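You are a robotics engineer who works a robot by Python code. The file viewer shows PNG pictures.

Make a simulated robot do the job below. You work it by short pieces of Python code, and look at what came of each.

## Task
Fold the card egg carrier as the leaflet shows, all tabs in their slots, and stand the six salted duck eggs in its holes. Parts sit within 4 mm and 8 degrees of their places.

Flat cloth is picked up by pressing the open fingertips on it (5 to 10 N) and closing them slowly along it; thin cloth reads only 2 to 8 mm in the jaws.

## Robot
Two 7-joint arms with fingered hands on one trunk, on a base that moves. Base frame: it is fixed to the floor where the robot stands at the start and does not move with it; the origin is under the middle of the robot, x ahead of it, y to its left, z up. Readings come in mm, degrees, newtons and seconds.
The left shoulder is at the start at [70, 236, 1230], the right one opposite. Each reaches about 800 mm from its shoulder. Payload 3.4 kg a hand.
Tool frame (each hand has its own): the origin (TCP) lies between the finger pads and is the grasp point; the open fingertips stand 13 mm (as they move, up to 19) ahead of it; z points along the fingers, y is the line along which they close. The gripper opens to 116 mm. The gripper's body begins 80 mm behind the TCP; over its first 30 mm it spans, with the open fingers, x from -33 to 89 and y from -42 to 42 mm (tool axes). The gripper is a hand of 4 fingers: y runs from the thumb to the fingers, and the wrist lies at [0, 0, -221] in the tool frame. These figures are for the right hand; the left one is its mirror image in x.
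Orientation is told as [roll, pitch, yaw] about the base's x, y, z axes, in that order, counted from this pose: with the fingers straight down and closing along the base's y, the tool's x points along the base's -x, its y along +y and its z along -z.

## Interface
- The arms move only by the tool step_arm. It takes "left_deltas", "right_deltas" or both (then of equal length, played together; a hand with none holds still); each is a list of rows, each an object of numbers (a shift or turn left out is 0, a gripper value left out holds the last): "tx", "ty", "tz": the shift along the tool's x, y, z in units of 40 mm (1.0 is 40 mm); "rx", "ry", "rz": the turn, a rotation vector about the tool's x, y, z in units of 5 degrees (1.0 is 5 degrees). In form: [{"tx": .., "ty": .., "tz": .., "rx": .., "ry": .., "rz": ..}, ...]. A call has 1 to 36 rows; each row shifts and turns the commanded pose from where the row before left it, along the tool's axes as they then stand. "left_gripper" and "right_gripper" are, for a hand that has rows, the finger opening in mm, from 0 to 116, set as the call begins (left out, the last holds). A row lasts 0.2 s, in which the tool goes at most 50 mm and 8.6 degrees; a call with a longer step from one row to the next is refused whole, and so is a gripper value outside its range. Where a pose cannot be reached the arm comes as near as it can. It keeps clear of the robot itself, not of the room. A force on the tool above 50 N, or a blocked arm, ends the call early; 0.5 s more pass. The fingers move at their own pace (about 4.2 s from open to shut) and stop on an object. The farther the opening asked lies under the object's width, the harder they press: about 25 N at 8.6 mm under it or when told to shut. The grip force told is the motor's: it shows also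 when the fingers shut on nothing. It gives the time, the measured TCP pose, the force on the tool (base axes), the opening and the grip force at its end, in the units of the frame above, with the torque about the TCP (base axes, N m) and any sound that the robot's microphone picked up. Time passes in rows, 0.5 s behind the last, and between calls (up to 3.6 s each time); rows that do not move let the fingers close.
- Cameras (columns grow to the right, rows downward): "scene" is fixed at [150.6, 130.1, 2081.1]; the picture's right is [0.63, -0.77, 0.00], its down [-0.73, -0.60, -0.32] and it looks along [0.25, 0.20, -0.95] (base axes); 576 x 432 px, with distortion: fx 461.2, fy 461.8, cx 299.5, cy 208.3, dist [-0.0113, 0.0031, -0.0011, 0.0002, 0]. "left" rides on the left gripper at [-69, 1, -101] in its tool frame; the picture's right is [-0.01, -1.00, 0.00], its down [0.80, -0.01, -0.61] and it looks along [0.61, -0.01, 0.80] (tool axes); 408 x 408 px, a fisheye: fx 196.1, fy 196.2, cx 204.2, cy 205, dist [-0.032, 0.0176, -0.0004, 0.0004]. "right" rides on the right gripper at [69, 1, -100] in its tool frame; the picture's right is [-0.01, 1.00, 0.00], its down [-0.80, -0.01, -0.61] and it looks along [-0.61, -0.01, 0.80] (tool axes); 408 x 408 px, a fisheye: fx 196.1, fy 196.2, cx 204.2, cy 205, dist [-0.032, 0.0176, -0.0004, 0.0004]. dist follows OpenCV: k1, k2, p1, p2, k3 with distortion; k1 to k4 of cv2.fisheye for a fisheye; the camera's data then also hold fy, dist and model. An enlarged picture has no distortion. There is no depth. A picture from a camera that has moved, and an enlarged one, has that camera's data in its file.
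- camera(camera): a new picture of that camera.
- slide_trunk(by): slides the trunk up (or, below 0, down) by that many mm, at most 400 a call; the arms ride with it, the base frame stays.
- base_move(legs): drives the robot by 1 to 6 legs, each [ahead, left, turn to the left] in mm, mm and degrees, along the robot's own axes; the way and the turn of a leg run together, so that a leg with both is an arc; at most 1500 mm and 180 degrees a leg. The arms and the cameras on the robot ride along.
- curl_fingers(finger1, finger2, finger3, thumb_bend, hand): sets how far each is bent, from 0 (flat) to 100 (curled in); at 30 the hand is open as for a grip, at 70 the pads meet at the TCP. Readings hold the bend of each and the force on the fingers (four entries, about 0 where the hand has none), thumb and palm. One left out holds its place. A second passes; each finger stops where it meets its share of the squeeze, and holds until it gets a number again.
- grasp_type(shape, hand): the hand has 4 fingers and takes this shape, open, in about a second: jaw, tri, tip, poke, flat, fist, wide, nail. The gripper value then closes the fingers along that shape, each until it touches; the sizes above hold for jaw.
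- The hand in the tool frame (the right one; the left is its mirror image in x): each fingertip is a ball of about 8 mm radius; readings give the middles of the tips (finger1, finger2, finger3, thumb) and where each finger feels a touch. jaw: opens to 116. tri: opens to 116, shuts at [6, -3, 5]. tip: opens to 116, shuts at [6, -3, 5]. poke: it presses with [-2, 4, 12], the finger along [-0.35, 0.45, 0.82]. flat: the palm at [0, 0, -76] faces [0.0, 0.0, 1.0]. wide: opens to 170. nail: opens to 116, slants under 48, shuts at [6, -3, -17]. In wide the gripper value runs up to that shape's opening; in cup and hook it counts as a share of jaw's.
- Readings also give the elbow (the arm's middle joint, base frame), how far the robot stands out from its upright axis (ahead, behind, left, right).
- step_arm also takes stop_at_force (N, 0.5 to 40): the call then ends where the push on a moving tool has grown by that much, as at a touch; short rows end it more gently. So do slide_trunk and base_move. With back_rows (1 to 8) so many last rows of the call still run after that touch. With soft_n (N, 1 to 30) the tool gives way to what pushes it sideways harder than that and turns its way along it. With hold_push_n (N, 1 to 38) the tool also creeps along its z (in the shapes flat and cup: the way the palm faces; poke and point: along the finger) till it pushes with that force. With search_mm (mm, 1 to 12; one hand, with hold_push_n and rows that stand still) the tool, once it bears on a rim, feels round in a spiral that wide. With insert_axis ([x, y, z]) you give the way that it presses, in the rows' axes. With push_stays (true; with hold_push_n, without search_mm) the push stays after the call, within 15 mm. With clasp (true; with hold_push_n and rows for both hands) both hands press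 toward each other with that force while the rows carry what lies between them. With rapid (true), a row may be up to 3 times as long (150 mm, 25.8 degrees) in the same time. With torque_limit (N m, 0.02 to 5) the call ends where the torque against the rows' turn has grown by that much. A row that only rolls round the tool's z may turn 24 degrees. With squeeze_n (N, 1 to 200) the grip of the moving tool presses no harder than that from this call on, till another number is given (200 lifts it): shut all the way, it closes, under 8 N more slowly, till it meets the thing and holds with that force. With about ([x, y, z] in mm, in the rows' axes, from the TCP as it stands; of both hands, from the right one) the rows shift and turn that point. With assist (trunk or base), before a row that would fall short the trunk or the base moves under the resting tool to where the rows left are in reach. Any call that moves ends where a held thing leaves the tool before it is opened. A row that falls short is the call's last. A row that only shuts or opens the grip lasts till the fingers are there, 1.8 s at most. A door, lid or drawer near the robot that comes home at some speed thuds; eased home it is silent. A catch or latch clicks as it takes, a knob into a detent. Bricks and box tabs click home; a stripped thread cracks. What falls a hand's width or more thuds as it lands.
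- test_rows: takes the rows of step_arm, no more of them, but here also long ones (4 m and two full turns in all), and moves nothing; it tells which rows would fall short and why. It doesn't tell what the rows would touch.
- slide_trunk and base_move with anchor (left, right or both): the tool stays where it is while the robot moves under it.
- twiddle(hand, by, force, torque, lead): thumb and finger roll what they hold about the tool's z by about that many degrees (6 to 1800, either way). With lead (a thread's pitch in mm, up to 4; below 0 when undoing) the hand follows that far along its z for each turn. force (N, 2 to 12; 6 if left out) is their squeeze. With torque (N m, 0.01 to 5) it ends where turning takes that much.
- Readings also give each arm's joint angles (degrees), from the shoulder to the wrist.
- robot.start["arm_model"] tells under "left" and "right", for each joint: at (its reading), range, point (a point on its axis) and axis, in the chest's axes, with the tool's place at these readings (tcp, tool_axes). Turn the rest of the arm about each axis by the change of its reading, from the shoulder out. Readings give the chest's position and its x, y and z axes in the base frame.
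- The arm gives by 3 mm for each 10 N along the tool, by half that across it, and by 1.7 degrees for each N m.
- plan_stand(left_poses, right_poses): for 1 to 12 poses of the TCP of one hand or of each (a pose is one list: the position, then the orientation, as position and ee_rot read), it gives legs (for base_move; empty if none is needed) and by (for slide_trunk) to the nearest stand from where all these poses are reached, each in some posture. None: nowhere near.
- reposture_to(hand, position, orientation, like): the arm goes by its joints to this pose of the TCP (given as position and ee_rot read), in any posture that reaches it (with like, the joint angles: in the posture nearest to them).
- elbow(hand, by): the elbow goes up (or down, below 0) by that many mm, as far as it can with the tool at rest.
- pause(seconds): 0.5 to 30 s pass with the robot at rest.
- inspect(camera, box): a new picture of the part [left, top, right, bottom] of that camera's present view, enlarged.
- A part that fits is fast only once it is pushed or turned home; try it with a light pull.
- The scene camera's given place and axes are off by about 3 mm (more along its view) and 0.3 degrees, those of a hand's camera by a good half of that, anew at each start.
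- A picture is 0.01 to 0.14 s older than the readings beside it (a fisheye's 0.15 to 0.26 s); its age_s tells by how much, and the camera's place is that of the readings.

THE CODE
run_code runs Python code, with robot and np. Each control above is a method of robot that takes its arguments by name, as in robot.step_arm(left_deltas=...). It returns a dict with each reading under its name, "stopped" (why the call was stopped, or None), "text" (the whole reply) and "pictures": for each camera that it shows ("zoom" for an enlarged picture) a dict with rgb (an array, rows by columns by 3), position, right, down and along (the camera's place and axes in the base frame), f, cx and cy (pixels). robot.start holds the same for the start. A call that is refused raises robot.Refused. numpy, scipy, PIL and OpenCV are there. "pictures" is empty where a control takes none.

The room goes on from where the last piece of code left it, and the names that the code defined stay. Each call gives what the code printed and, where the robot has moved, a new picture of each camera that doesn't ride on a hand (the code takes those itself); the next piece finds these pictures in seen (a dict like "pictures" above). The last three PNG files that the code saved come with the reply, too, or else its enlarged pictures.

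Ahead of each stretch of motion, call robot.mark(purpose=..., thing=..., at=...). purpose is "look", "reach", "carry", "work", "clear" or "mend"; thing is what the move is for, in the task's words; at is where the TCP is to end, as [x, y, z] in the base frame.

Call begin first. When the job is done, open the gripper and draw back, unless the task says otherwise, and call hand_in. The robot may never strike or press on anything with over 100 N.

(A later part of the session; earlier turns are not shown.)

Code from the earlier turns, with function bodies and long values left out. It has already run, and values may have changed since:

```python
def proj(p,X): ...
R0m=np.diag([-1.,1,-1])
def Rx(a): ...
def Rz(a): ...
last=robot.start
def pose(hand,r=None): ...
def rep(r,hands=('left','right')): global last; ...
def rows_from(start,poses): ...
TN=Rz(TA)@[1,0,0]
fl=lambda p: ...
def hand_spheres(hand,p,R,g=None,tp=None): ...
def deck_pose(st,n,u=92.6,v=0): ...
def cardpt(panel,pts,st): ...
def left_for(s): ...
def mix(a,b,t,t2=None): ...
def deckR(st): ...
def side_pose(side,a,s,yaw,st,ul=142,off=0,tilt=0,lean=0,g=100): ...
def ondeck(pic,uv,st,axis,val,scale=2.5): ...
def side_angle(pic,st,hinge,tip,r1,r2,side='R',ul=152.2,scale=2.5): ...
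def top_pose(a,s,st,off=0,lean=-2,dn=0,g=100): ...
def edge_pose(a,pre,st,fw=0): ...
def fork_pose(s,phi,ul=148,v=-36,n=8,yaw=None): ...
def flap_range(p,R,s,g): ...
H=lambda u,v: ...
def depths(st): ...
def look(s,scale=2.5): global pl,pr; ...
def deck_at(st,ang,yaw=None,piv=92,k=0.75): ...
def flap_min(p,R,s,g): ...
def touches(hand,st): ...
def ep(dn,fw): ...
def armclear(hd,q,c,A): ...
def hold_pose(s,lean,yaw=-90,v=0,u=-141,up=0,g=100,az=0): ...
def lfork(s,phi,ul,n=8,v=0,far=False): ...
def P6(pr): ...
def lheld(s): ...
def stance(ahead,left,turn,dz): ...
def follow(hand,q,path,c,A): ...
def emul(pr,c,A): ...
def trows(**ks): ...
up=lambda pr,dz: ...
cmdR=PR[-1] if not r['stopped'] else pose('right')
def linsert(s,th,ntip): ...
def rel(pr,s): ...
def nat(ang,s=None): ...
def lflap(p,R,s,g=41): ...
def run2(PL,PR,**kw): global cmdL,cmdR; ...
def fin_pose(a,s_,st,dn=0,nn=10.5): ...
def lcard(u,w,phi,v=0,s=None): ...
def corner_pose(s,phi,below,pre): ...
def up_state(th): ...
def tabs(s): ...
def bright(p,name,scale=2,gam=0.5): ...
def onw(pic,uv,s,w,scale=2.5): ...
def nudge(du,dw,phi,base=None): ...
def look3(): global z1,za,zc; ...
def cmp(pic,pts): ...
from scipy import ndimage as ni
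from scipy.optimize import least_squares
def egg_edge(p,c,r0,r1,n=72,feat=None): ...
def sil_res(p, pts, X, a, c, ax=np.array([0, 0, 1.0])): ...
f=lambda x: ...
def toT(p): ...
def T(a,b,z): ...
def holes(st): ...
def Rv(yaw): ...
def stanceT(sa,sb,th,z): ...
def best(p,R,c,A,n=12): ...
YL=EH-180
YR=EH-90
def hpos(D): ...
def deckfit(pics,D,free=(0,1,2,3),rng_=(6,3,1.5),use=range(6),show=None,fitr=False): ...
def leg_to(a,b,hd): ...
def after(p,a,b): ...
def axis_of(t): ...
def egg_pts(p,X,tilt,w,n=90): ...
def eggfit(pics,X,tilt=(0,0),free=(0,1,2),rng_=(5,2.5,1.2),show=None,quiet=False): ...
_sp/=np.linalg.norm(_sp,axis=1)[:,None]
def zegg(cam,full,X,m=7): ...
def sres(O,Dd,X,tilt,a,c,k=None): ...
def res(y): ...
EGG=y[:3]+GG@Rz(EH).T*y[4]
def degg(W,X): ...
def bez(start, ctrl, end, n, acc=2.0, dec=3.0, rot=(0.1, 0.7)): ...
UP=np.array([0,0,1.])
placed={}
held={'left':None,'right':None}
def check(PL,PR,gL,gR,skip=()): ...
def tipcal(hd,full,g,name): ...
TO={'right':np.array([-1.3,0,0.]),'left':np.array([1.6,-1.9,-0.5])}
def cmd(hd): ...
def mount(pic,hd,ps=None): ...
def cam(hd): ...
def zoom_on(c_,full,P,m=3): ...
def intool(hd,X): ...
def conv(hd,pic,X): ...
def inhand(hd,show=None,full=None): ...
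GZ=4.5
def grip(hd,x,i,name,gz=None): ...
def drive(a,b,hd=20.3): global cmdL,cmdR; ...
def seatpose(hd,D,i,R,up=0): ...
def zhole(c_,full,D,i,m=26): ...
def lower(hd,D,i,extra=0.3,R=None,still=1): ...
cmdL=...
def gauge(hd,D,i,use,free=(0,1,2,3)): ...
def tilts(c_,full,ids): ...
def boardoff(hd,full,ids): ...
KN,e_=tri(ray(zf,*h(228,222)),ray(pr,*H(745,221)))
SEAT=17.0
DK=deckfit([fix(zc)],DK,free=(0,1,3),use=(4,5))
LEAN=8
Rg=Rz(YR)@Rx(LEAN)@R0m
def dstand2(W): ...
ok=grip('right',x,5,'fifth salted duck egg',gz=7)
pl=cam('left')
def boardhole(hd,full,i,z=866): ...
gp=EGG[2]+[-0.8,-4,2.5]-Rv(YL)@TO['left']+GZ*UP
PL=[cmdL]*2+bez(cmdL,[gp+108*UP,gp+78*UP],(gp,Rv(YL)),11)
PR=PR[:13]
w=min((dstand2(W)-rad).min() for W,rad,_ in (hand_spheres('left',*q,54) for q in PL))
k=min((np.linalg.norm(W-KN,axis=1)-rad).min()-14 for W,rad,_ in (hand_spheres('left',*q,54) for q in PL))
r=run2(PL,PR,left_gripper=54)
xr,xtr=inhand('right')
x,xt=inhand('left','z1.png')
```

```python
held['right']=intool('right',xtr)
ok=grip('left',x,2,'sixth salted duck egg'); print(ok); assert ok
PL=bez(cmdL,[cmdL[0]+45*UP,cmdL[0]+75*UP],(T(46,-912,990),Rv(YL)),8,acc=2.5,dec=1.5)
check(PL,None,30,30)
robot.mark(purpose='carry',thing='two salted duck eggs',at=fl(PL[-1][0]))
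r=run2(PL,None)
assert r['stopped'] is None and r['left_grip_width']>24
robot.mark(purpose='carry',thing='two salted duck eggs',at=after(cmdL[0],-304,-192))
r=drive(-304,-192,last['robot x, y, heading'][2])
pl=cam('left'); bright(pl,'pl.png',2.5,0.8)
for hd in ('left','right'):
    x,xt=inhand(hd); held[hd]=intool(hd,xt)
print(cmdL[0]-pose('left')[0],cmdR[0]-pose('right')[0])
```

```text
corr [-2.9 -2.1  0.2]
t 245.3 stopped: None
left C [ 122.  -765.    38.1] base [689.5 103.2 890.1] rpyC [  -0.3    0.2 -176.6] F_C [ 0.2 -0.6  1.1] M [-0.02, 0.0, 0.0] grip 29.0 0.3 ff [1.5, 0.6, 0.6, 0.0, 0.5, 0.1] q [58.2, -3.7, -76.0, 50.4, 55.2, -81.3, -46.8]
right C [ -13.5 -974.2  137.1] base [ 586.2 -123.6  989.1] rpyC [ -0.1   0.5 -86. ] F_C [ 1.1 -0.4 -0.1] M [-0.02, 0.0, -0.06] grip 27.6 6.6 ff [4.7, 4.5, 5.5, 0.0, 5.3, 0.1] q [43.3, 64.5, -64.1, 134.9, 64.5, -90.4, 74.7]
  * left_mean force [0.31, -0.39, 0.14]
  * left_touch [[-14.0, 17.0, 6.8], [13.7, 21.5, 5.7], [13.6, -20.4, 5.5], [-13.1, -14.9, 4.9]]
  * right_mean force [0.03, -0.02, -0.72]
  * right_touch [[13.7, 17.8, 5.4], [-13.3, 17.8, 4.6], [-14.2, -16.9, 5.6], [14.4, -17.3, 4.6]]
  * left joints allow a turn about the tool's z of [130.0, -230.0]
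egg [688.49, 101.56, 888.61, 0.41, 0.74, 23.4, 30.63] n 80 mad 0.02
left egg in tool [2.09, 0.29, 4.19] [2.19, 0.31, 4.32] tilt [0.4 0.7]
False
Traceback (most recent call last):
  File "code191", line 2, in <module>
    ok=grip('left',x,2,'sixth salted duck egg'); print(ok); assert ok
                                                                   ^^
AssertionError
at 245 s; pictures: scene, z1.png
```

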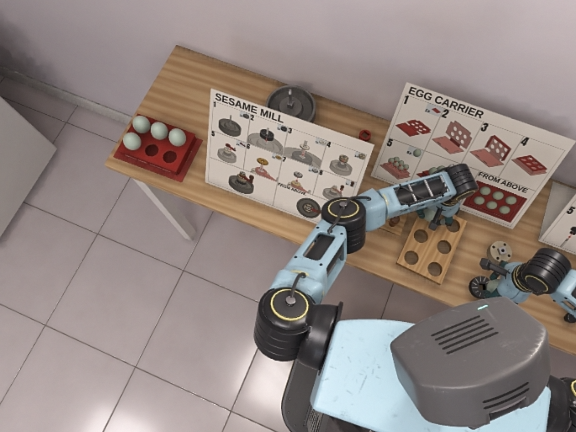

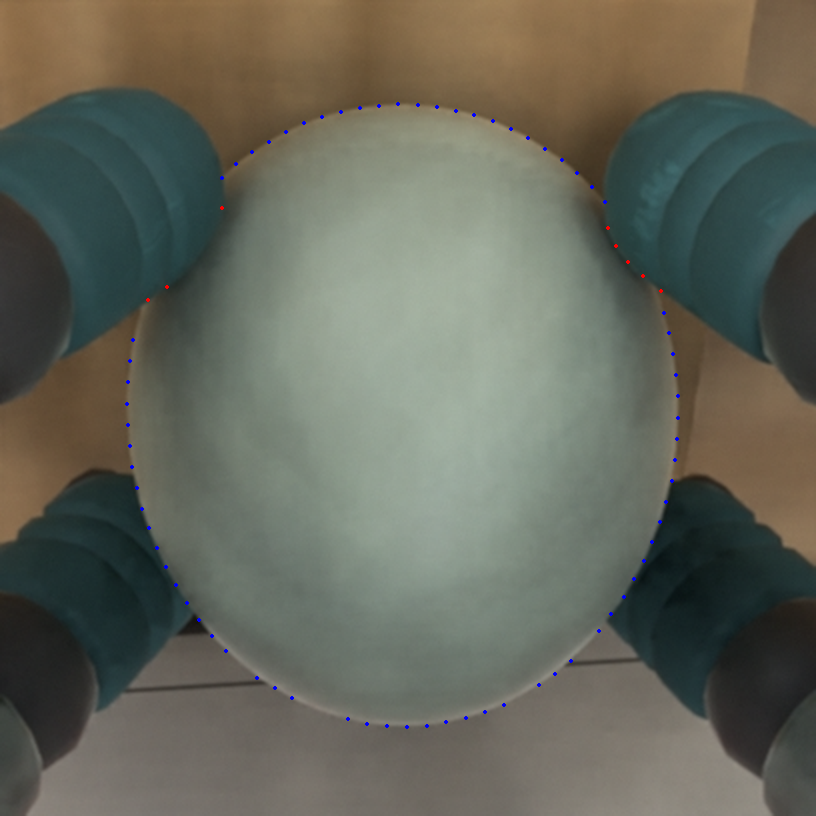

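```python
r=robot.pause(seconds=0.5); rep(r); ff=r['left_finger forces']; assert min(ff[0],ff[1],ff[2],ff[4])>2.5
PL=bez(cmdL,[cmdL[0]+45*UP,cmdL[0]+75*UP],(T(46,-912,990),Rv(YL)),8,acc=2.5,dec=1.5)
check(PL,None,30,30)
robot.mark(purpose='carry',thing='two salted duck eggs',at=fl(PL[-1][0]))
r=run2(PL,None)
assert r['stopped'] is None and r['left_grip_width']>24
robot.mark(purpose='carry',thing='two salted duck eggs',at=after(cmdL[0],-304,-192))
r=drive(-304,-192,last['robot x, y, heading'][2])
pl=cam('left'); bright(pl,'pl.png',2.5,0.8)
for hd in ('left','right'):
    x,xt=inhand(hd); held[hd]=intool(hd,xt)
print(cmdL[0]-pose('left')[0],cmdR[0]-pose('right')[0])
```

```text
t 245.8 stopped: None
left C [ 121.9 -765.3   37.7] base [689.5 102.9 889.7] rpyC [  -0.3    0.2 -176.6] F_C [-0.6  0.1  1.8] M [-0.02, 0.0, -0.01] grip 27.7 4.3 ff [4.9, 4.1, 4.7, 0.0, 3.2, 0.0] q [58.1, -3.8, -76.0, 50.3, 55.2, -81.3, -46.8]
right C [ -13.4 -974.5  137. ] base [ 586.3 -123.8  989. ] rpyC [ -0.1   0.5 -86. ] F_C [ 0.6 -0.9 -1.3] M [0.0, 0.03, -0.01] grip 27.6 5.6 ff [4.7, 4.4, 5.5, 0.0, 5.4, 0.0] q [43.3, 64.5, -64.1, 134.9, 64.5, -90.4, 74.7]
  * left_mean force [0.51, -0.56, 1.23]
  * left_touch [[-14.4, 14.8, 5.7], [14.2, 20.0, 5.2], [13.7, -19.6, 4.7], [-14.9, -14.8, 4.6]]
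  * right_mean force [0.3, 0.36, -0.69]
  * right_touch [[13.9, 17.3, 5.6], [-14.3, 18.2, 5.1], [-13.8, -17.5, 4.8], [14.5, -16.7, 5.1]]
left margin 18.6 err 0.0 stand 141 arm 155 {} steps [ 6.7 20.1 32.9 33.4 33.6 33.6 33.6 11.2]
right margin 8.9 err 0.0 stand 331 arm 442 {} steps [0. 0. 0. 0. 0. 0. 0. 0.]
hands [120, 122, 112, 99, 81, 71, 70, 70]
t 247.9 stopped: None
left C [ -34.6 -774.4  136.4] base [536.   71.  988.4] rpyC [  -0.3    0.4 -176.7] F_C [ 0.4  1.2 -0.9] M [0.0, -0.02, -0.02] grip 26.6 5.3 ff [5.1, 4.1, 5.0, 0.1, 3.6, 0.0] q [54.0, 17.0, -75.5, 108.9, 57.3, -102.7, -15.9]
right C [ -13.3 -974.1  137. ] base [ 586.3 -123.4  989. ] rpyC [ -0.1   0.5 -86. ] F_C [ 0.3  0.5 -0.3] M [-0.02, -0.01, -0.02] grip 27.4 6.1 ff [4.4, 4.9, 5.5, 0.0, 5.3, 0.0] q [43.3, 64.5, -64.1, 134.8, 64.7, -90.4, 74.6]
  * left_touch [[-13.6, 15.0, 6.1], [14.3, 20.2, 6.1], [14.0, -20.3, 4.3], [-15.4, -14.7, 4.9]]
  * right_touch [[14.0, 18.6, 4.4], [-14.3, 18.0, 4.9], [-14.3, -16.2, 4.8], [13.8, -17.6, 4.9]]
  * left joints allow a turn about the tool's z of [160.0, -200.0]
stand clearance 50
t 252.6 stopped: None
left C [-136.8  -41.6  136.6] base [327.6 780.9 988.6] rpyC [  -0.5    0.1 -176.6] F_C [ 0.2  0.4 -1.6] M [-0.02, 0.0, 0.0] grip 26.6 5.8 ff [5.1, 4.1, 5.1, 0.1, 3.6, 0.1] q [54.0, 16.9, -75.5, 108.7, 57.5, -102.7, -16.0]
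right C [-116.5 -243.4  136.1] base [377.2 584.3 988.1] rpyC [ -0.1   0.5 -86. ] F_C [ 0.4 -1.2 -0.5] M [0.02, -0.04, 0.0] grip 26.8 6.4 ff [4.6, 4.6, 4.8, 0.0, 4.2, 0.0] q [43.3, 64.5, -64.1, 134.9, 64.7, -90.4, 74.7]
  * left_touch [[-14.8, 14.4, 5.6], [14.2, 19.2, 6.0], [14.2, -20.4, 5.4], [-15.2, -15.5, 4.8]]
  * right_touch [[13.8, 17.3, 4.4], [-14.3, 17.8, 4.9], [-14.4, -17.0, 4.6], [15.3, -15.6, 6.5]]
robot [-297.9 -200.     0. ] 21.4 L [  53.  -177.5  990. ] R [  46.6 -380.5  995. ]
egg [332.19, 775.9, 985.84, -0.07, 0.83, 23.4, 30.63] n 72 mad 0.025
left egg in tool [2.49, -0.21, 4.12] [2.53, -0.17, 4.16] tilt [-0.1  0.8]
egg [382.79, 580.23, 988.65, 6.52, 1.34, 23.4, 30.63] n 74 mad 0.038
right egg in tool [1.13, 1.44, 6.08] [1.08, 1.05, 6.35] tilt [6.5 1.3]
[ 2.1 -5.7  1.4] [ 4.8 -5.3  6.9]
at 253 s; pictures: scene, pl.png
```

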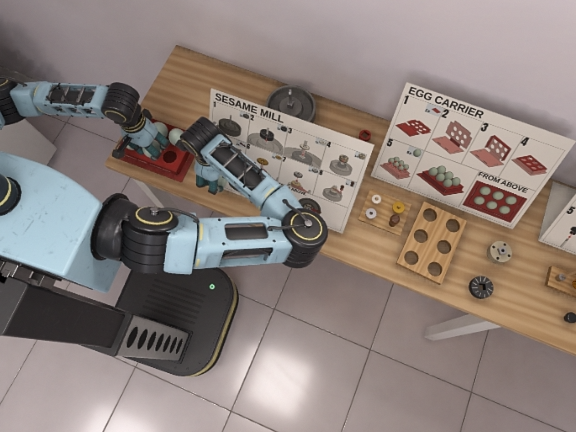

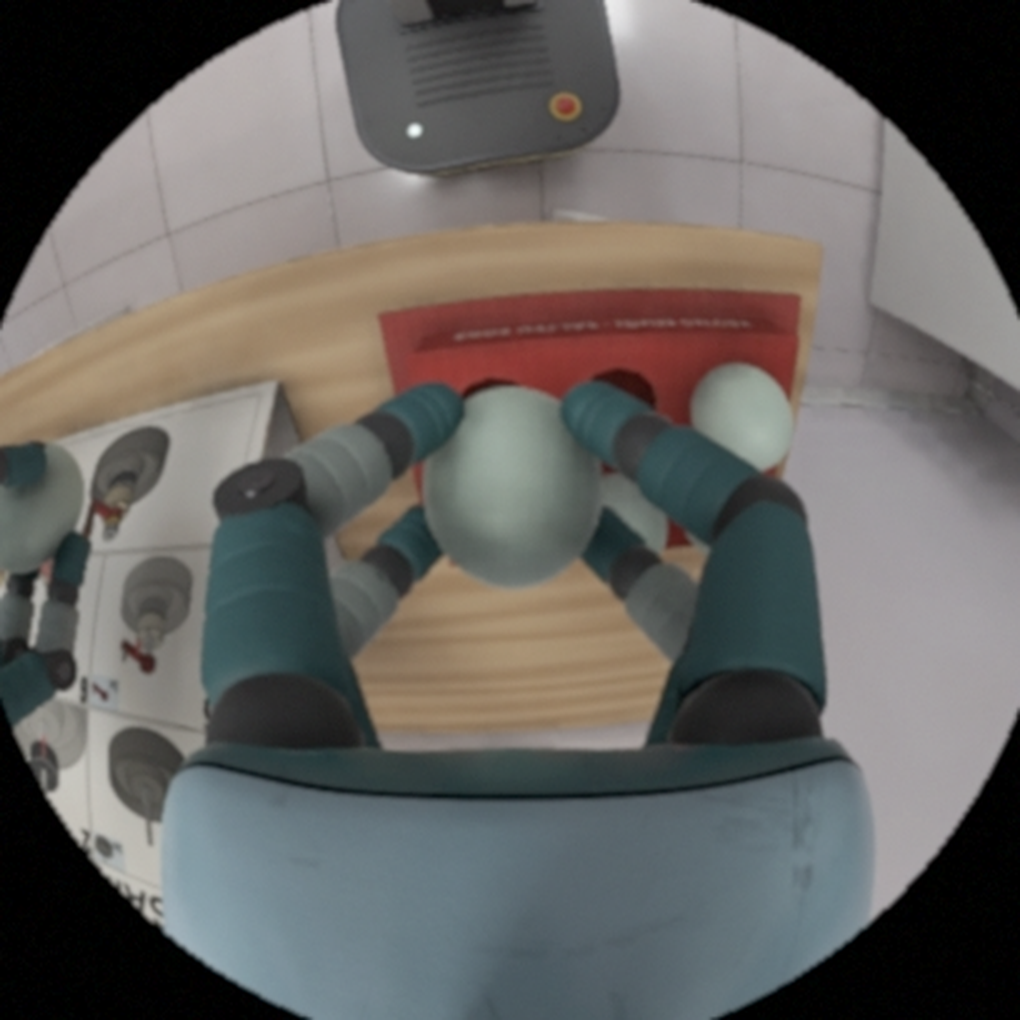

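```python
Dl=DK+[3,-5,2,0]; X0=hpos(Dl)[3]+SEAT*UP; x0=eggfit([zegg('left',pl,X0,9)],X0,rng_=(6,3,1.5)); print(x0[:3]-X0); assert np.linalg.norm(x0[:3]-X0)<6
Dl[:3]+=x0[:3]-X0
D2=deckfit([zhole('left',pl,Dl,i) for i in (4,5)],Dl,free=(0,1),use=(4,5),rng_=(3,1.5)); assert np.linalg.norm(D2-Dl)<2.5
for i in placed: placed[i]=hpos(Dl)[i]+SEAT*UP
e=seatpose('left',Dl,5,Rv(DK[3]-180),12)
PL=bez(cmdL,[e[0]+55*UP,e[0]+35*UP],e,6)
check(PL,None,28,28)
robot.mark(purpose='carry',thing='salted duck egg to the front right hole',at=fl(e[0]-12*UP))
r=run2(PL,None)
Dl,x,xt=gauge('left',Dl,5,(4,5)); held['left']=intool('left',x)
pl=cam('left'); X0=hpos(Dl)[3]+SEAT*UP; x0=eggfit([zegg('left',pl,X0)],X0); print(x0[:3]-X0)
```

```text
egg [326.88, 884.32, 901.88, 0.0, 0.0, 23.4, 30.63] n 59 mad 0.026
[-0.8 -4.   1.4]
deck [372.81, 838.88, 884.88, 17.96] n 23 mad 0.1 
left margin 14.9 err 0.0 stand 54 arm 164 {'h2': 17.0, 'egg-h2': 12.6} steps [ 6.  17.9 23.7 19.9 12.   4. ]
right margin 9.5 err 0.0 stand 50 arm 194 {} steps [0. 0. 0. 0. 0. 0.]
hands [69, 65, 66, 60, 56, 54]
t 254.2 stopped: None
left C [-106.5  -49.7   66.4] base [358.7 777.3 918.4] rpyC [  -0.3    0.3 -170.5] F_C [-0.4 -0.2 -0.4] M [-0.01, 0.0, -0.02] grip 27.6 5.9 ff [5.2, 4.5, 6.0, 0.0, 5.2, 0.0] q [50.2, 13.0, -79.0, 94.1, 51.0, -93.1, -17.3]
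right C [-116.6 -243.2  136.1] base [377.1 584.4 988.1] rpyC [ -0.1   0.5 -86. ] F_C [ 0.6  0.2 -0.9] M [-0.01, -0.01, 0.01] grip 26.7 5.8 ff [4.7, 4.6, 4.7, 0.0, 4.2, 0.0] q [43.3, 64.5, -64.1, 134.9, 64.7, -90.4, 74.7]
  * left_touch [[-13.6, 15.0, 5.7], [13.9, 19.6, 6.0], [14.3, -20.6, 3.9], [-14.8, -15.2, 5.2]]
  * right_touch [[13.9, 16.8, 5.1], [-13.7, 17.9, 4.4], [-13.7, -16.6, 4.8], [14.9, -16.7, 6.1]]
  * left joints allow a turn about the tool's z of [160.0, -210.0]
egg [362.84, 773.6, 914.18, 0.64, 0.45, 23.4, 30.63] n 69 mad 0.015
left egg in tool [2.45, 0.03, 3.65] [2.6, 0.05, 3.85] tilt [0.6 0.4]
Traceback (most recent call last):
  File "code193", line 10, in <module>
    Dl,x,xt=gauge('left',Dl,5,(4,5)); held['left']=intool('left',x)
            ~~~~~^^^^^^^^^^^^^^^^^^^
  File "code172", line 13, in gauge
    D=deckfit(zs,D,free=free,fitr=True,use=use)
  File "code153", line 27, in deckfit
    s=least_squares(res,np.r_[D[list(free)],[HRI] if fitr else []],loss='cauchy',f_scale=0.25*w/1.5); D[list(free)]=s.x[:len(free)]
  File "code153", line 25, in res
    X=O+Dd*((E[2]-O[:,2])/Dd[:,2])[:,None]
                  ~^^^^^
IndexError: too many indices for array: array is 1-dimensional, but 2 were indexed
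at 254 s; pictures: scene, p.png
```

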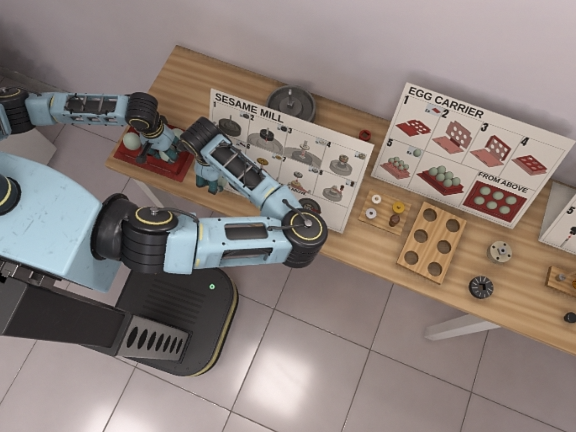

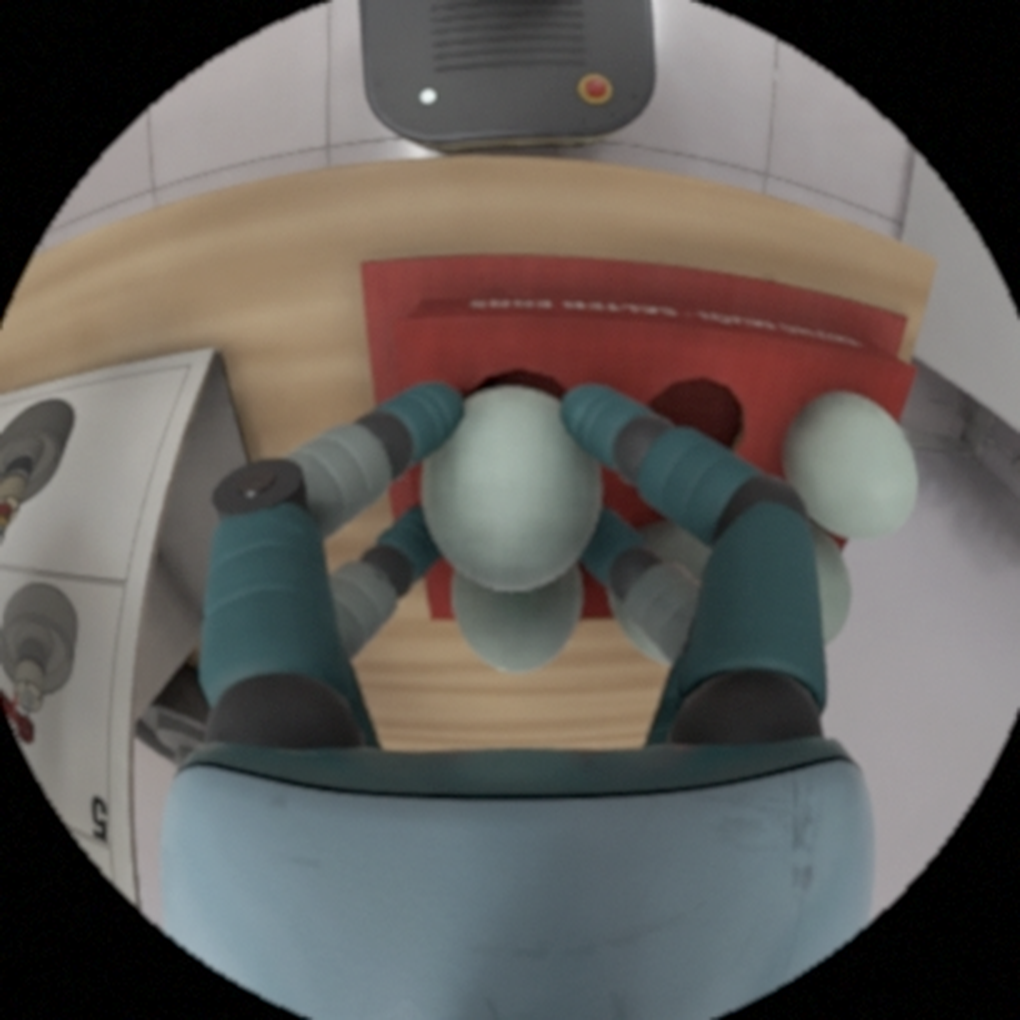

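```python
pl=cam('left'); x,xt=inhand('left',None,pl); held['left']=intool('left',x)
o=[]
for i in (3,2):
    X0=hpos(Dl)[i]+SEAT*UP; x0=eggfit([zegg('left',pl,X0)],X0,rng_=(3.5,2,1.2)); o.append(x0[:3]-X0); print(i,o[-1])
zs=[zhole('left',pl,Dl,i) for i in (4,5)]
D2=deckfit(zs,Dl+np.r_[o[0],0],use=(4,5),rng_=(1.5,1,0.7),show='z1.png')
print('egg-seat',x[:3]-hpos(D2)[5]-SEAT*UP, D2-Dl)
```

```text
egg [362.86, 773.61, 914.15, 0.69, 0.44, 23.4, 30.63] n 68 mad 0.014
left egg in tool [2.45, 0.02, 3.64] [2.62, 0.04, 3.88] tilt [0.7 0.4]
egg [326.04, 885.47, 898.12, 0.0, 0.0, 23.4, 30.63] n 66 mad 0.037
3 [-0.8  1.2 -3.8]
egg [416.66, 793.67, 898.82, 0.0, 0.0, 23.4, 30.63] n 57 mad 0.03
2 [-1.3  2.  -3.1]
deck [371.85, 840.3, 880.74, 18.13] n 28 mad 0.0 
egg-seat [ 0.4 -2.5 16.7] [-0.6  2.3 -4.1  0.2]
at 254 s; pictures: z1.png
```

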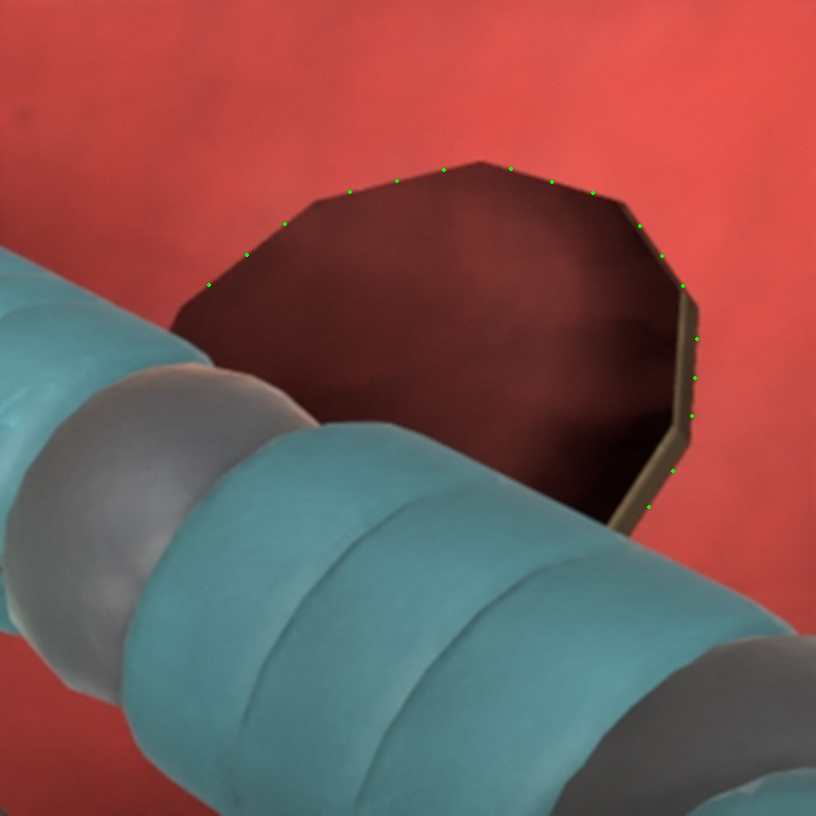

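```python
Dl=D2.copy()
r=lower('left',Dl+[-0.3,-0.2,0.2,0],5,extra=0.3,still=2)
def gauge2(hd,D,i,eggs,use=()):
    full=cam(hd); bright(full,'p.png',2.5,0.8); x,xt=inhand(hd,None,full); o=[]; D=D.copy()
    for k in eggs:
        X0=hpos(D)[k]+SEAT*UP; x0=eggfit([zegg(hd,full,X0)],X0,rng_=(3.5,2,1.2)); o.append(x0[:3]-X0); print(k,o[-1])
    D[:3]+=np.mean(o,0); print('egg-seat by eggs',xt[:3]-hpos(D)[i]-SEAT*UP)
    if use:
        D2=deckfit([zhole(hd,full,D,k) for k in use],D,free=(0,1),use=use,rng_=(1.5,1,0.7)); print('egg-seat by rims',xt[:3]-hpos(D2)[i]-SEAT*UP)
    return D,x,xt
Dl,x,xt=gauge2('left',Dl,5,(2,3),(4,))
```

```text
move [ -0.7   2.3 -16.8]
t 255.2 stopped: None
left C [-107.   -47.4   51.5] base [357.9 779.5 903.5] rpyC [  -0.3    0.4 -170.6] F_C [0.  2.1 7. ] M [-0.01, -0.04, 0.03] grip 28.2 6.3 ff [5.5, 5.2, 6.9, 0.0, 6.4, 0.0] q [49.2, 13.2, -79.8, 92.6, 49.9, -91.0, -18.1]
right C [-117.  -243.1  136.2] base [376.7 584.5 988.2] rpyC [  0.    0.5 -86. ] F_C [ 0.4 -0.6 -1. ] M [0.0, -0.02, 0.01] grip 26.7 6.0 ff [4.6, 4.6, 4.6, 0.0, 4.2, 0.0] q [43.3, 64.5, -64.1, 134.8, 64.6, -90.4, 74.6]
  * left_mean force [0.07, 1.0, 5.58]
  * left_touch [[-14.6, 14.5, 5.9], [15.1, 20.2, 5.6], [14.6, -19.6, 5.1], [-14.5, -14.7, 5.2]]
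  * right_mean force [0.03, 0.25, -0.8]
  * right_touch [[13.9, 16.8, 5.6], [-14.6, 17.7, 5.0], [-14.3, -17.3, 4.7], [15.3, -16.0, 5.5]]
  * left joints allow a turn about the tool's z of [160.0, -210.0]
egg [362.3, 775.95, 897.87, 0.42, 0.21, 23.4, 30.63] n 68 mad 0.014
left egg in tool [2.66, 0.0, 3.28] [2.75, 0.01, 3.41] tilt [0.4 0.2]
egg [417.22, 793.94, 897.62, 0.0, 0.0, 23.4, 30.63] n 65 mad 0.032
2 [-0.3 -0.2 -0.1]
egg [326.43, 885.3, 897.51, 0.0, 0.0, 23.4, 30.63] n 66 mad 0.04
3 [ 0.3 -1.2 -0.2]
egg-seat by eggs [0.  0.6 0.3]
deck [372.22, 840.05, 880.57, 18.13] n 14 mad 0.02 
egg-seat by rims [-0.4  0.2  0.3]
at 255 s; pictures: scene, p.png
```

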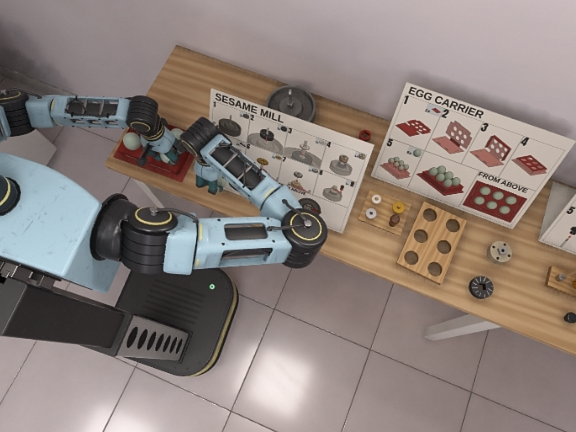

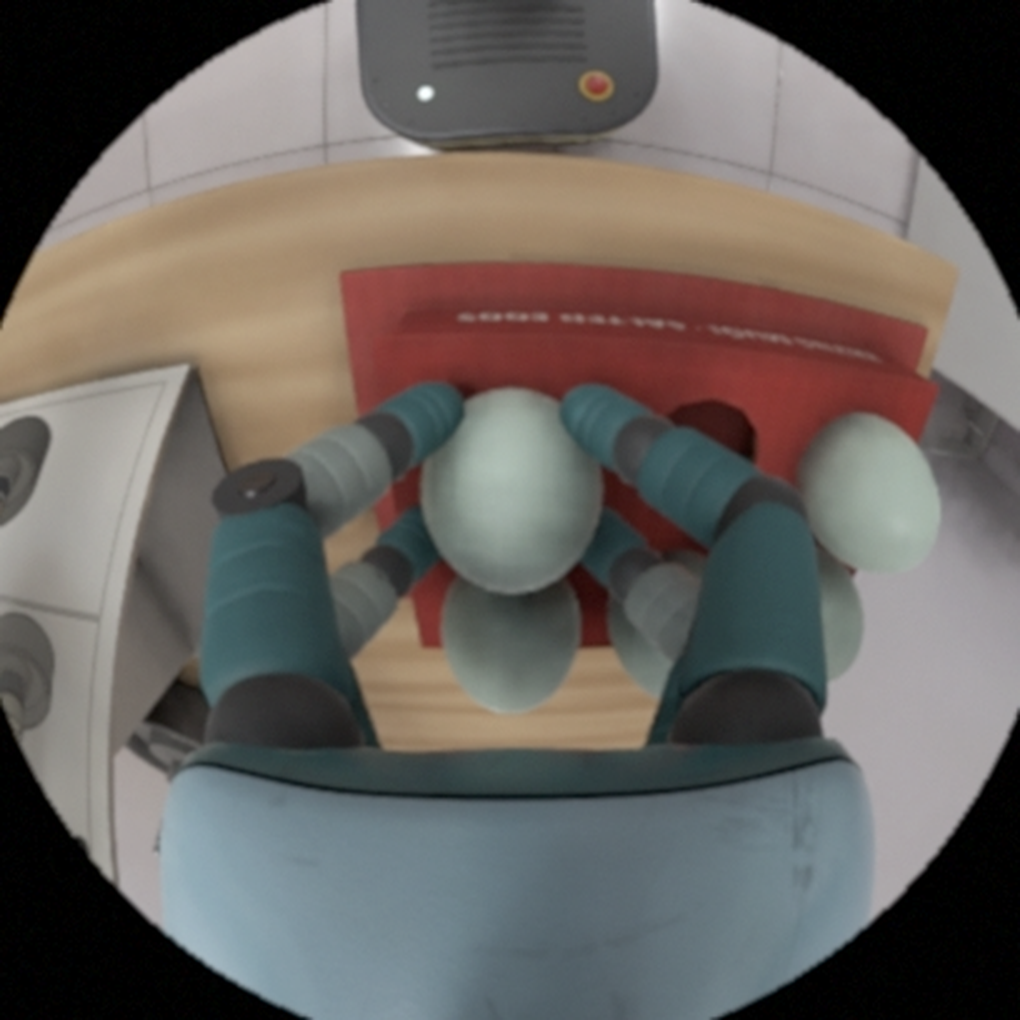

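```python
held['left']=None
for i in (0,1,2,3,5): placed[i]=hpos(Dl)[i]+SEAT*UP
Dr=DK+[5,-7.5,4,0]
Rp=Rz(DK[3]-90)@Rx(7.4)@R0m
e=seatpose('right',Dr,4,Rp,15)
PL=[cmdL]*3+bez(cmdL,[cmdL[0]+60*UP,cmdL[0]+95*UP],(T(42,65,1000),Rv(YL)),10,acc=3,dec=2,rot=(0.3,0.9)); PL+=[PL[-1]]*4
PR=[cmdR]*5+bez(cmdR,[T(50,-250,1000),e[0]+85*UP,e[0]+50*UP],e,12,rot=(0.3,0.75))
check(PL,PR,49,28)
print(robot.test_rows(left_deltas=rows_from(cmdL,PL),right_deltas=rows_from(cmdR,PR))['text'][:60])
```

```text
left margin 16.3 err 0.0 stand 50 arm 160 {'h1': 16.0, 'h5': 4.5} steps [ 0.   0.   0.   6.9 20.6 33.7 40.7 41.1 41.1 41.1 41.1 30.9 10.3  0.   0.   0.   0. ]
right margin 9.8 err 0.0 stand 49 arm 170 {'h1': 12.6, 'egg-h1': 10.9, 'h3': 17.5, 'egg-h3': 15.9, 'h5': 14.1, 'egg-h5': 13.5} steps [ 0.   0.   0.   0.   0.   8.2 24.7 32.9 32.9 32.9 32.9 32.9 32.8 31.2 27.4 16.5  5.5]
hands [52, 52, 52, 54, 61, 72, 79, 85, 93, 99, 104, 102, 81, 53, 44, 44, 45]
every row is in reach
left fingertips at the last pose, as n
at 255 s; pictures: scene
```

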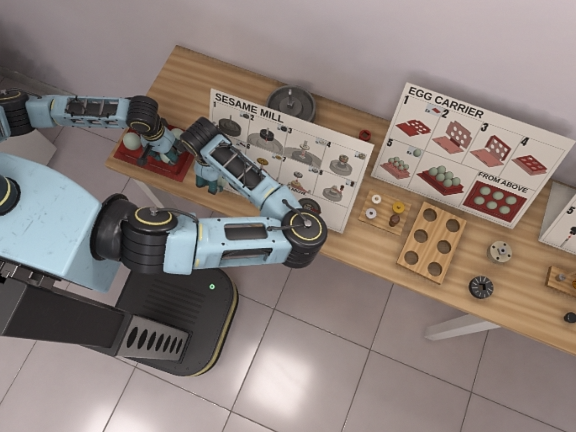

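```python
PL=[cmdL]*3+bez(cmdL,[cmdL[0]+70*UP,cmdL[0]+110*UP],(T(42,65,1005),Rv(YL)),11,acc=3,dec=2,rot=(0.3,0.9)); PL+=[PL[-1]]*3
PR=[cmdR]*5+bez(cmdR,[T(50,-240,1005),e[0]+95*UP,e[0]+55*UP],e,12,rot=(0.3,0.75))
check(PL,PR,50,28)
robot.mark(purpose='carry',thing='salted duck egg to the front middle hole',at=fl(e[0]-15*UP))
r=run2(PL,PR,left_gripper=50)
pr=cam('right'); bright(pr,'p.png',2.5,0.8)
X0=hpos(Dr)[3]+SEAT*UP; x0=eggfit([zegg('right',pr,X0,10)],X0,rng_=(7,4,2,1.2)); print(x0[:3]-X0); Dr[:3]+=x0[:3]-X0
Dr,x,xt=gauge2('right',Dr,4,(3,0),(4,)); held['right']=intool('right',xt)
```

```text
left margin 15.9 err 0.0 stand 50 arm 160 {'h1': 15.8, 'h5': 4.9} steps [ 0.   0.   0.   6.2 18.7 31.  36.7 37.3 37.3 37.4 37.4 37.4 28.   9.3  0.   0.   0. ]
right margin 9.8 err 0.0 stand 50 arm 170 {'h1': 12.6, 'egg-h1': 10.9, 'h3': 17.5, 'egg-h3': 15.9, 'h5': 14.1, 'egg-h5': 13.5} steps [ 0.   0.   0.   0.   0.   8.4 25.3 33.8 33.8 33.8 33.8 33.7 33.5 32.3 28.1 16.9  5.6]
hands [52, 52, 52, 54, 60, 66, 61, 62, 65, 68, 71, 74, 69, 51, 43, 45, 46]
t 261.5 stopped: None
left C [-183.3  195.9  151.5] base [ 246.8 1009.  1003.5] rpyC [  -0.2    0.2 -176.4] F_C [-0.  -0.1  0.7] M [0.0, 0.01, 0.03] grip 49.9 0.0 ff [0.0, 0.0, 0.0, 0.1, 0.0, 0.0] q [45.8, 66.6, -60.5, 129.0, 69.5, -91.0, -41.7]
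right C [-118.8   13.3   66.3] base [337.3 837.9 918.3] rpyC [  7.5   0.3 -79.9] F_C [ 0.8 -0.1  0. ] M [-0.01, -0.02, 0.01] grip 26.7 6.0 ff [4.6, 4.6, 4.7, 0.0, 4.3, 0.0] q [50.2, 9.7, -82.1, 95.0, 43.4, -91.8, 84.0]
  * right_touch [[14.1, 17.3, 4.6], [-13.7, 17.5, 5.0], [-14.0, -16.6, 4.8], [15.6, -16.0, 6.1]]
  * left joints allow a turn about the tool's z of [130.0, -220.0]
  * right joints allow a turn about the tool's z of [120.0, -270.0]
egg [334.48, 881.92, 903.64, 0.0, 0.0, 23.4, 30.63] n 90 mad 0.023
[ 4.8 -3.9  1.2]
egg [347.51, 830.73, 917.36, 0.31, 0.11, 23.4, 30.63] n 67 mad 0.015
right egg in tool [1.24, 1.04, 6.41] [1.23, 1.03, 6.42] tilt [0.3 0.1]
egg [334.49, 881.91, 903.64, 0.0, 0.0, 23.4, 30.63] n 90 mad 0.024
3 [ 0. -0. -0.]
egg [389.56, 899.2, 903.78, 0.0, 0.0, 23.4, 30.63] n 70 mad 0.019
0 [-0.2 -0.6  0.1]
egg-seat by eggs [-4.8  4.4 13.6]
deck [378.01, 835.74, 886.71, 17.96] n 7 mad 0.07 
egg-seat by rims [-2.9  3.9 13.6]
at 262 s; pictures: scene, p.png
```

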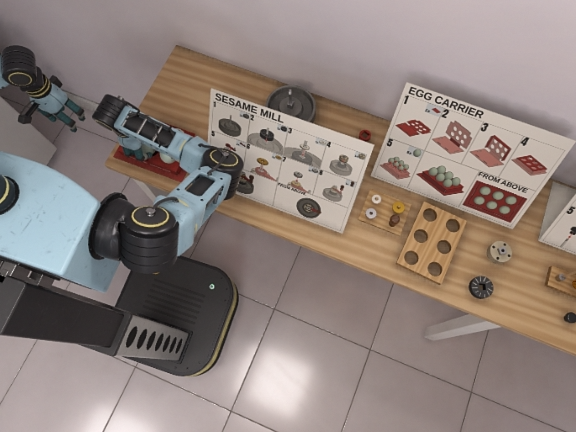

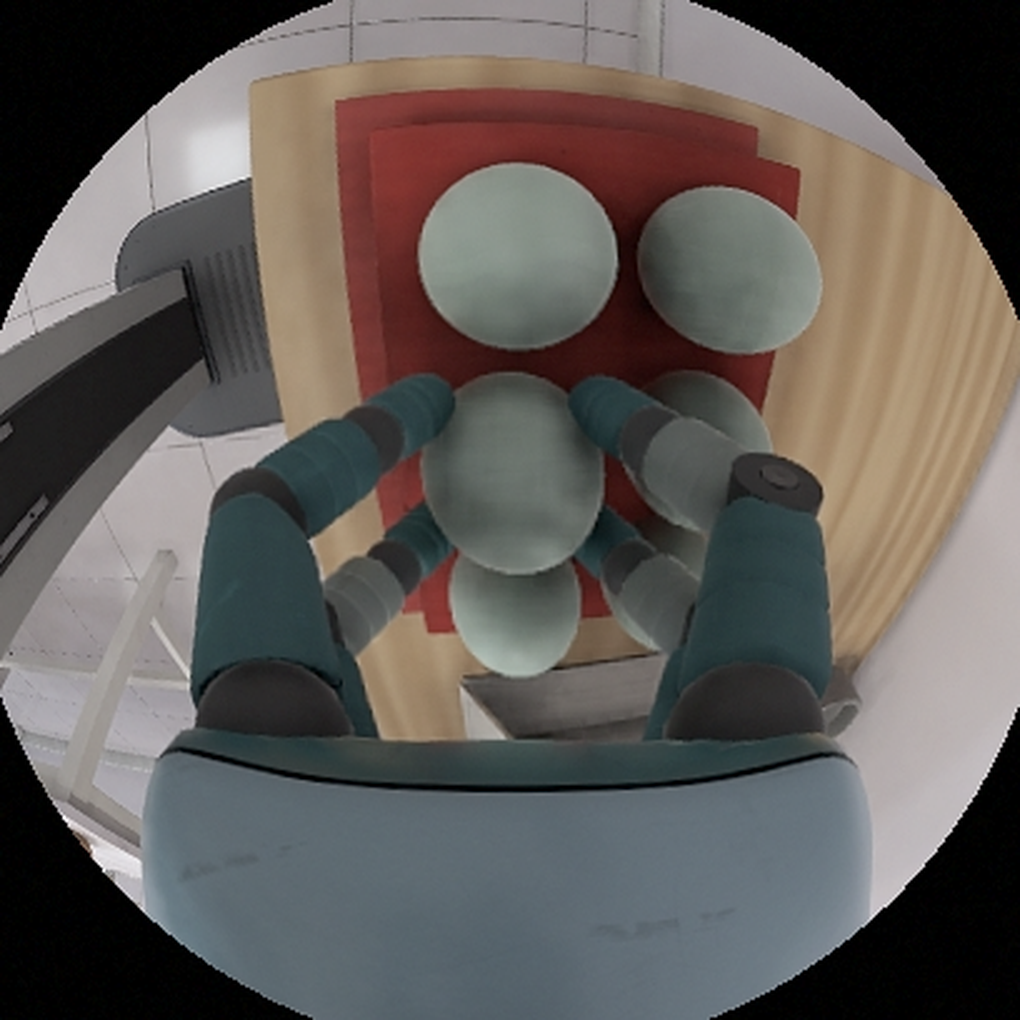

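```python
Xs={}
for k in (3,5,1):
    X0=hpos(Dr)[k]+SEAT*UP; Xs[k]=eggfit([zegg('right',pr,X0)],X0,rng_=(2.5,1.5,1.0))[:3]; print(k,Xs[k]-X0)
mid=(Xs[3]+Xs[5])/2; d=mid-hpos(Dr)[4]-SEAT*UP; print(d); assert np.linalg.norm(d)<1.2
Dr[:3]+=d
r=lower('right',Dr,4,extra=0.2,still=2)
Dr,x,xt=gauge2('right',Dr,4,(3,5))
```

```text
egg [334.51, 881.91, 903.63, 0.0, 0.0, 23.4, 30.63] n 90 mad 0.023
3 [ 0.1  0.3 -0.1]
egg [369.06, 771.64, 904.65, 0.0, 0.0, 23.4, 30.63] n 62 mad 0.019
5 [-1.2  0.6  0.9]
egg [406.91, 844.02, 904.29, 0.0, 0.0, 23.4, 30.63] n 33 mad 0.021
1 [-0.7 -0.2  0.6]
[-0.5  0.4  0.4]
move [  4.3  -4.  -13.4]
t 262.6 stopped: None
left C [-183.3  196.1  151.6] base [ 246.7 1009.2 1003.6] rpyC [  -0.2    0.2 -176.4] F_C [-0.6  0.1  0.2] M [0.03, 0.0, -0.01] grip 49.9 0.1 ff [0.0, 0.1, 0.1, 0.0, 0.0, 0.0] q [45.9, 66.4, -60.4, 128.9, 69.6, -91.2, -41.6]
right C [-115.1    9.6   54.1] base [341.5 834.7 906.1] rpyC [  7.6   0.3 -79.9] F_C [-0.4  2.7  2.7] M [0.0, 0.03, 0.01] grip 28.8 5.8 ff [6.0, 5.0, 5.4, 0.0, 6.3, 0.0] q [50.4, 10.7, -83.5, 94.0, 43.6, -89.4, 83.7]
  * left_mean force [-0.27, 0.16, -0.1]
  * right_mean force [-1.01, 2.39, 2.15]
  * right_touch [[15.2, 16.6, 4.0], [-13.8, 16.5, 4.0], [-14.0, -16.5, 3.8], [15.1, -17.5, 5.3]]
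  * right joints allow a turn about the tool's z of [120.0, -270.0]
egg [351.75, 826.88, 904.4, -0.13, 1.03, 23.4, 30.63] n 54 mad 0.013
right egg in tool [1.49, 1.09, 5.99] [1.34, 1.09, 5.97] tilt [-0.1  1. ]
egg [334.18, 882.97, 901.26, 0.0, 0.0, 23.4, 30.63] n 90 mad 0.019
3 [ 0.3  0.9 -2.9]
egg [368.73, 772.8, 902.41, 0.0, 0.0, 23.4, 30.63] n 60 mad 0.022
5 [-1.   1.3 -1.7]
egg-seat by eggs [ 0.3 -1.   2.6]
at 263 s; pictures: scene, p.png
```

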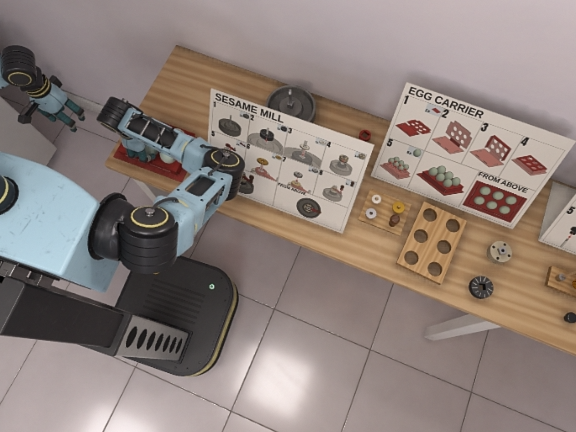

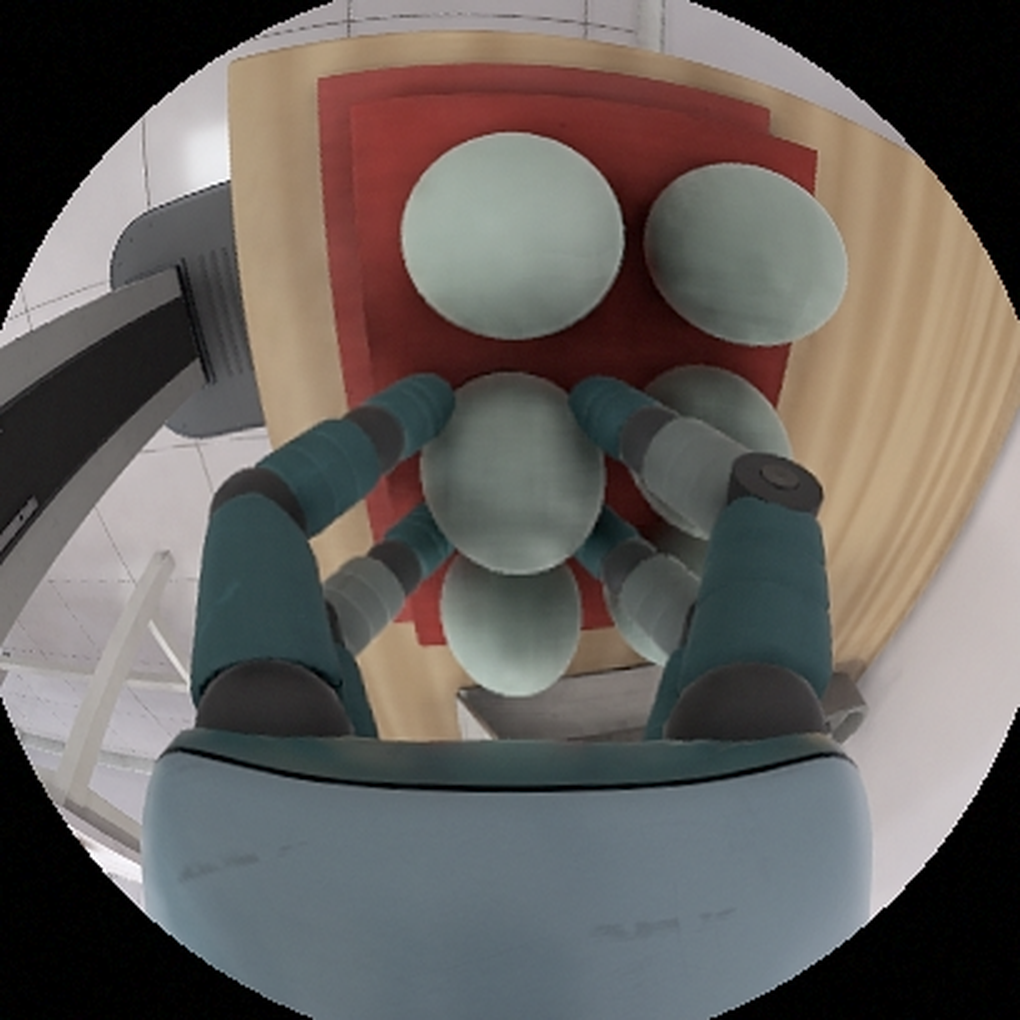

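```python
PR=[(cmdR[0]+[-0.5,1.3,-0.3],cmdR[1])]+[(cmdR[0]+[-0.5,1.3,-1.4],cmdR[1])]*3
r=run2(None,PR)
Dr,x,xt=gauge2('right',Dr,4,(3,5))
for i in range(6): placed[i]=hpos(Dr)[i]+SEAT*UP
```

```text
t 263.5 stopped: None
left C [-183.   195.8  151.7] base [ 247.1 1009.  1003.7] rpyC [  -0.2    0.2 -176.4] F_C [ 1.5 -0.  -0.8] M [0.0, 0.01, 0.01] grip 49.9 0.1 ff [0.0, 0.0, 0.0, 0.1, 0.1, 0.0] q [45.9, 66.4, -60.4, 129.0, 69.6, -91.2, -41.6]
right C [-115.9   10.2   51.7] base [340.6 835.2 903.7] rpyC [  7.5   0.3 -79.9] F_C [-0.8  2.8  1.4] M [-0.01, -0.02, -0.03] grip 28.7 5.6 ff [5.7, 5.1, 5.4, 0.1, 6.2, 0.1] q [50.3, 10.5, -83.6, 93.5, 43.5, -89.2, 83.6]
  * left_mean force [0.22, -0.2, -0.21]
  * right_mean force [-1.13, 1.95, 1.53]
  * right_touch [[15.2, 17.0, 3.8], [-14.1, 17.8, 3.9], [-13.9, -16.8, 5.5], [14.8, -17.1, 5.1]]
  * right joints allow a turn about the tool's z of [120.0, -270.0]
egg [350.99, 828.03, 903.24, 0.1, 0.57, 23.4, 30.63] n 53 mad 0.012
right egg in tool [1.36, 0.84, 5.68] [1.27, 0.83, 5.69] tilt [0.1 0.6]
egg [333.48, 883.19, 902.37, 0.0, 0.0, 23.4, 30.63] n 90 mad 0.023
3 [-0.1  0.   0.5]
egg [368.27, 773.03, 903.46, 0.0, 0.0, 23.4, 30.63] n 61 mad 0.018
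5 [-1.1  0.4  1.6]
egg-seat by eggs [ 0.1 -0.1  0.3]
at 264 s; pictures: scene, p.png
```

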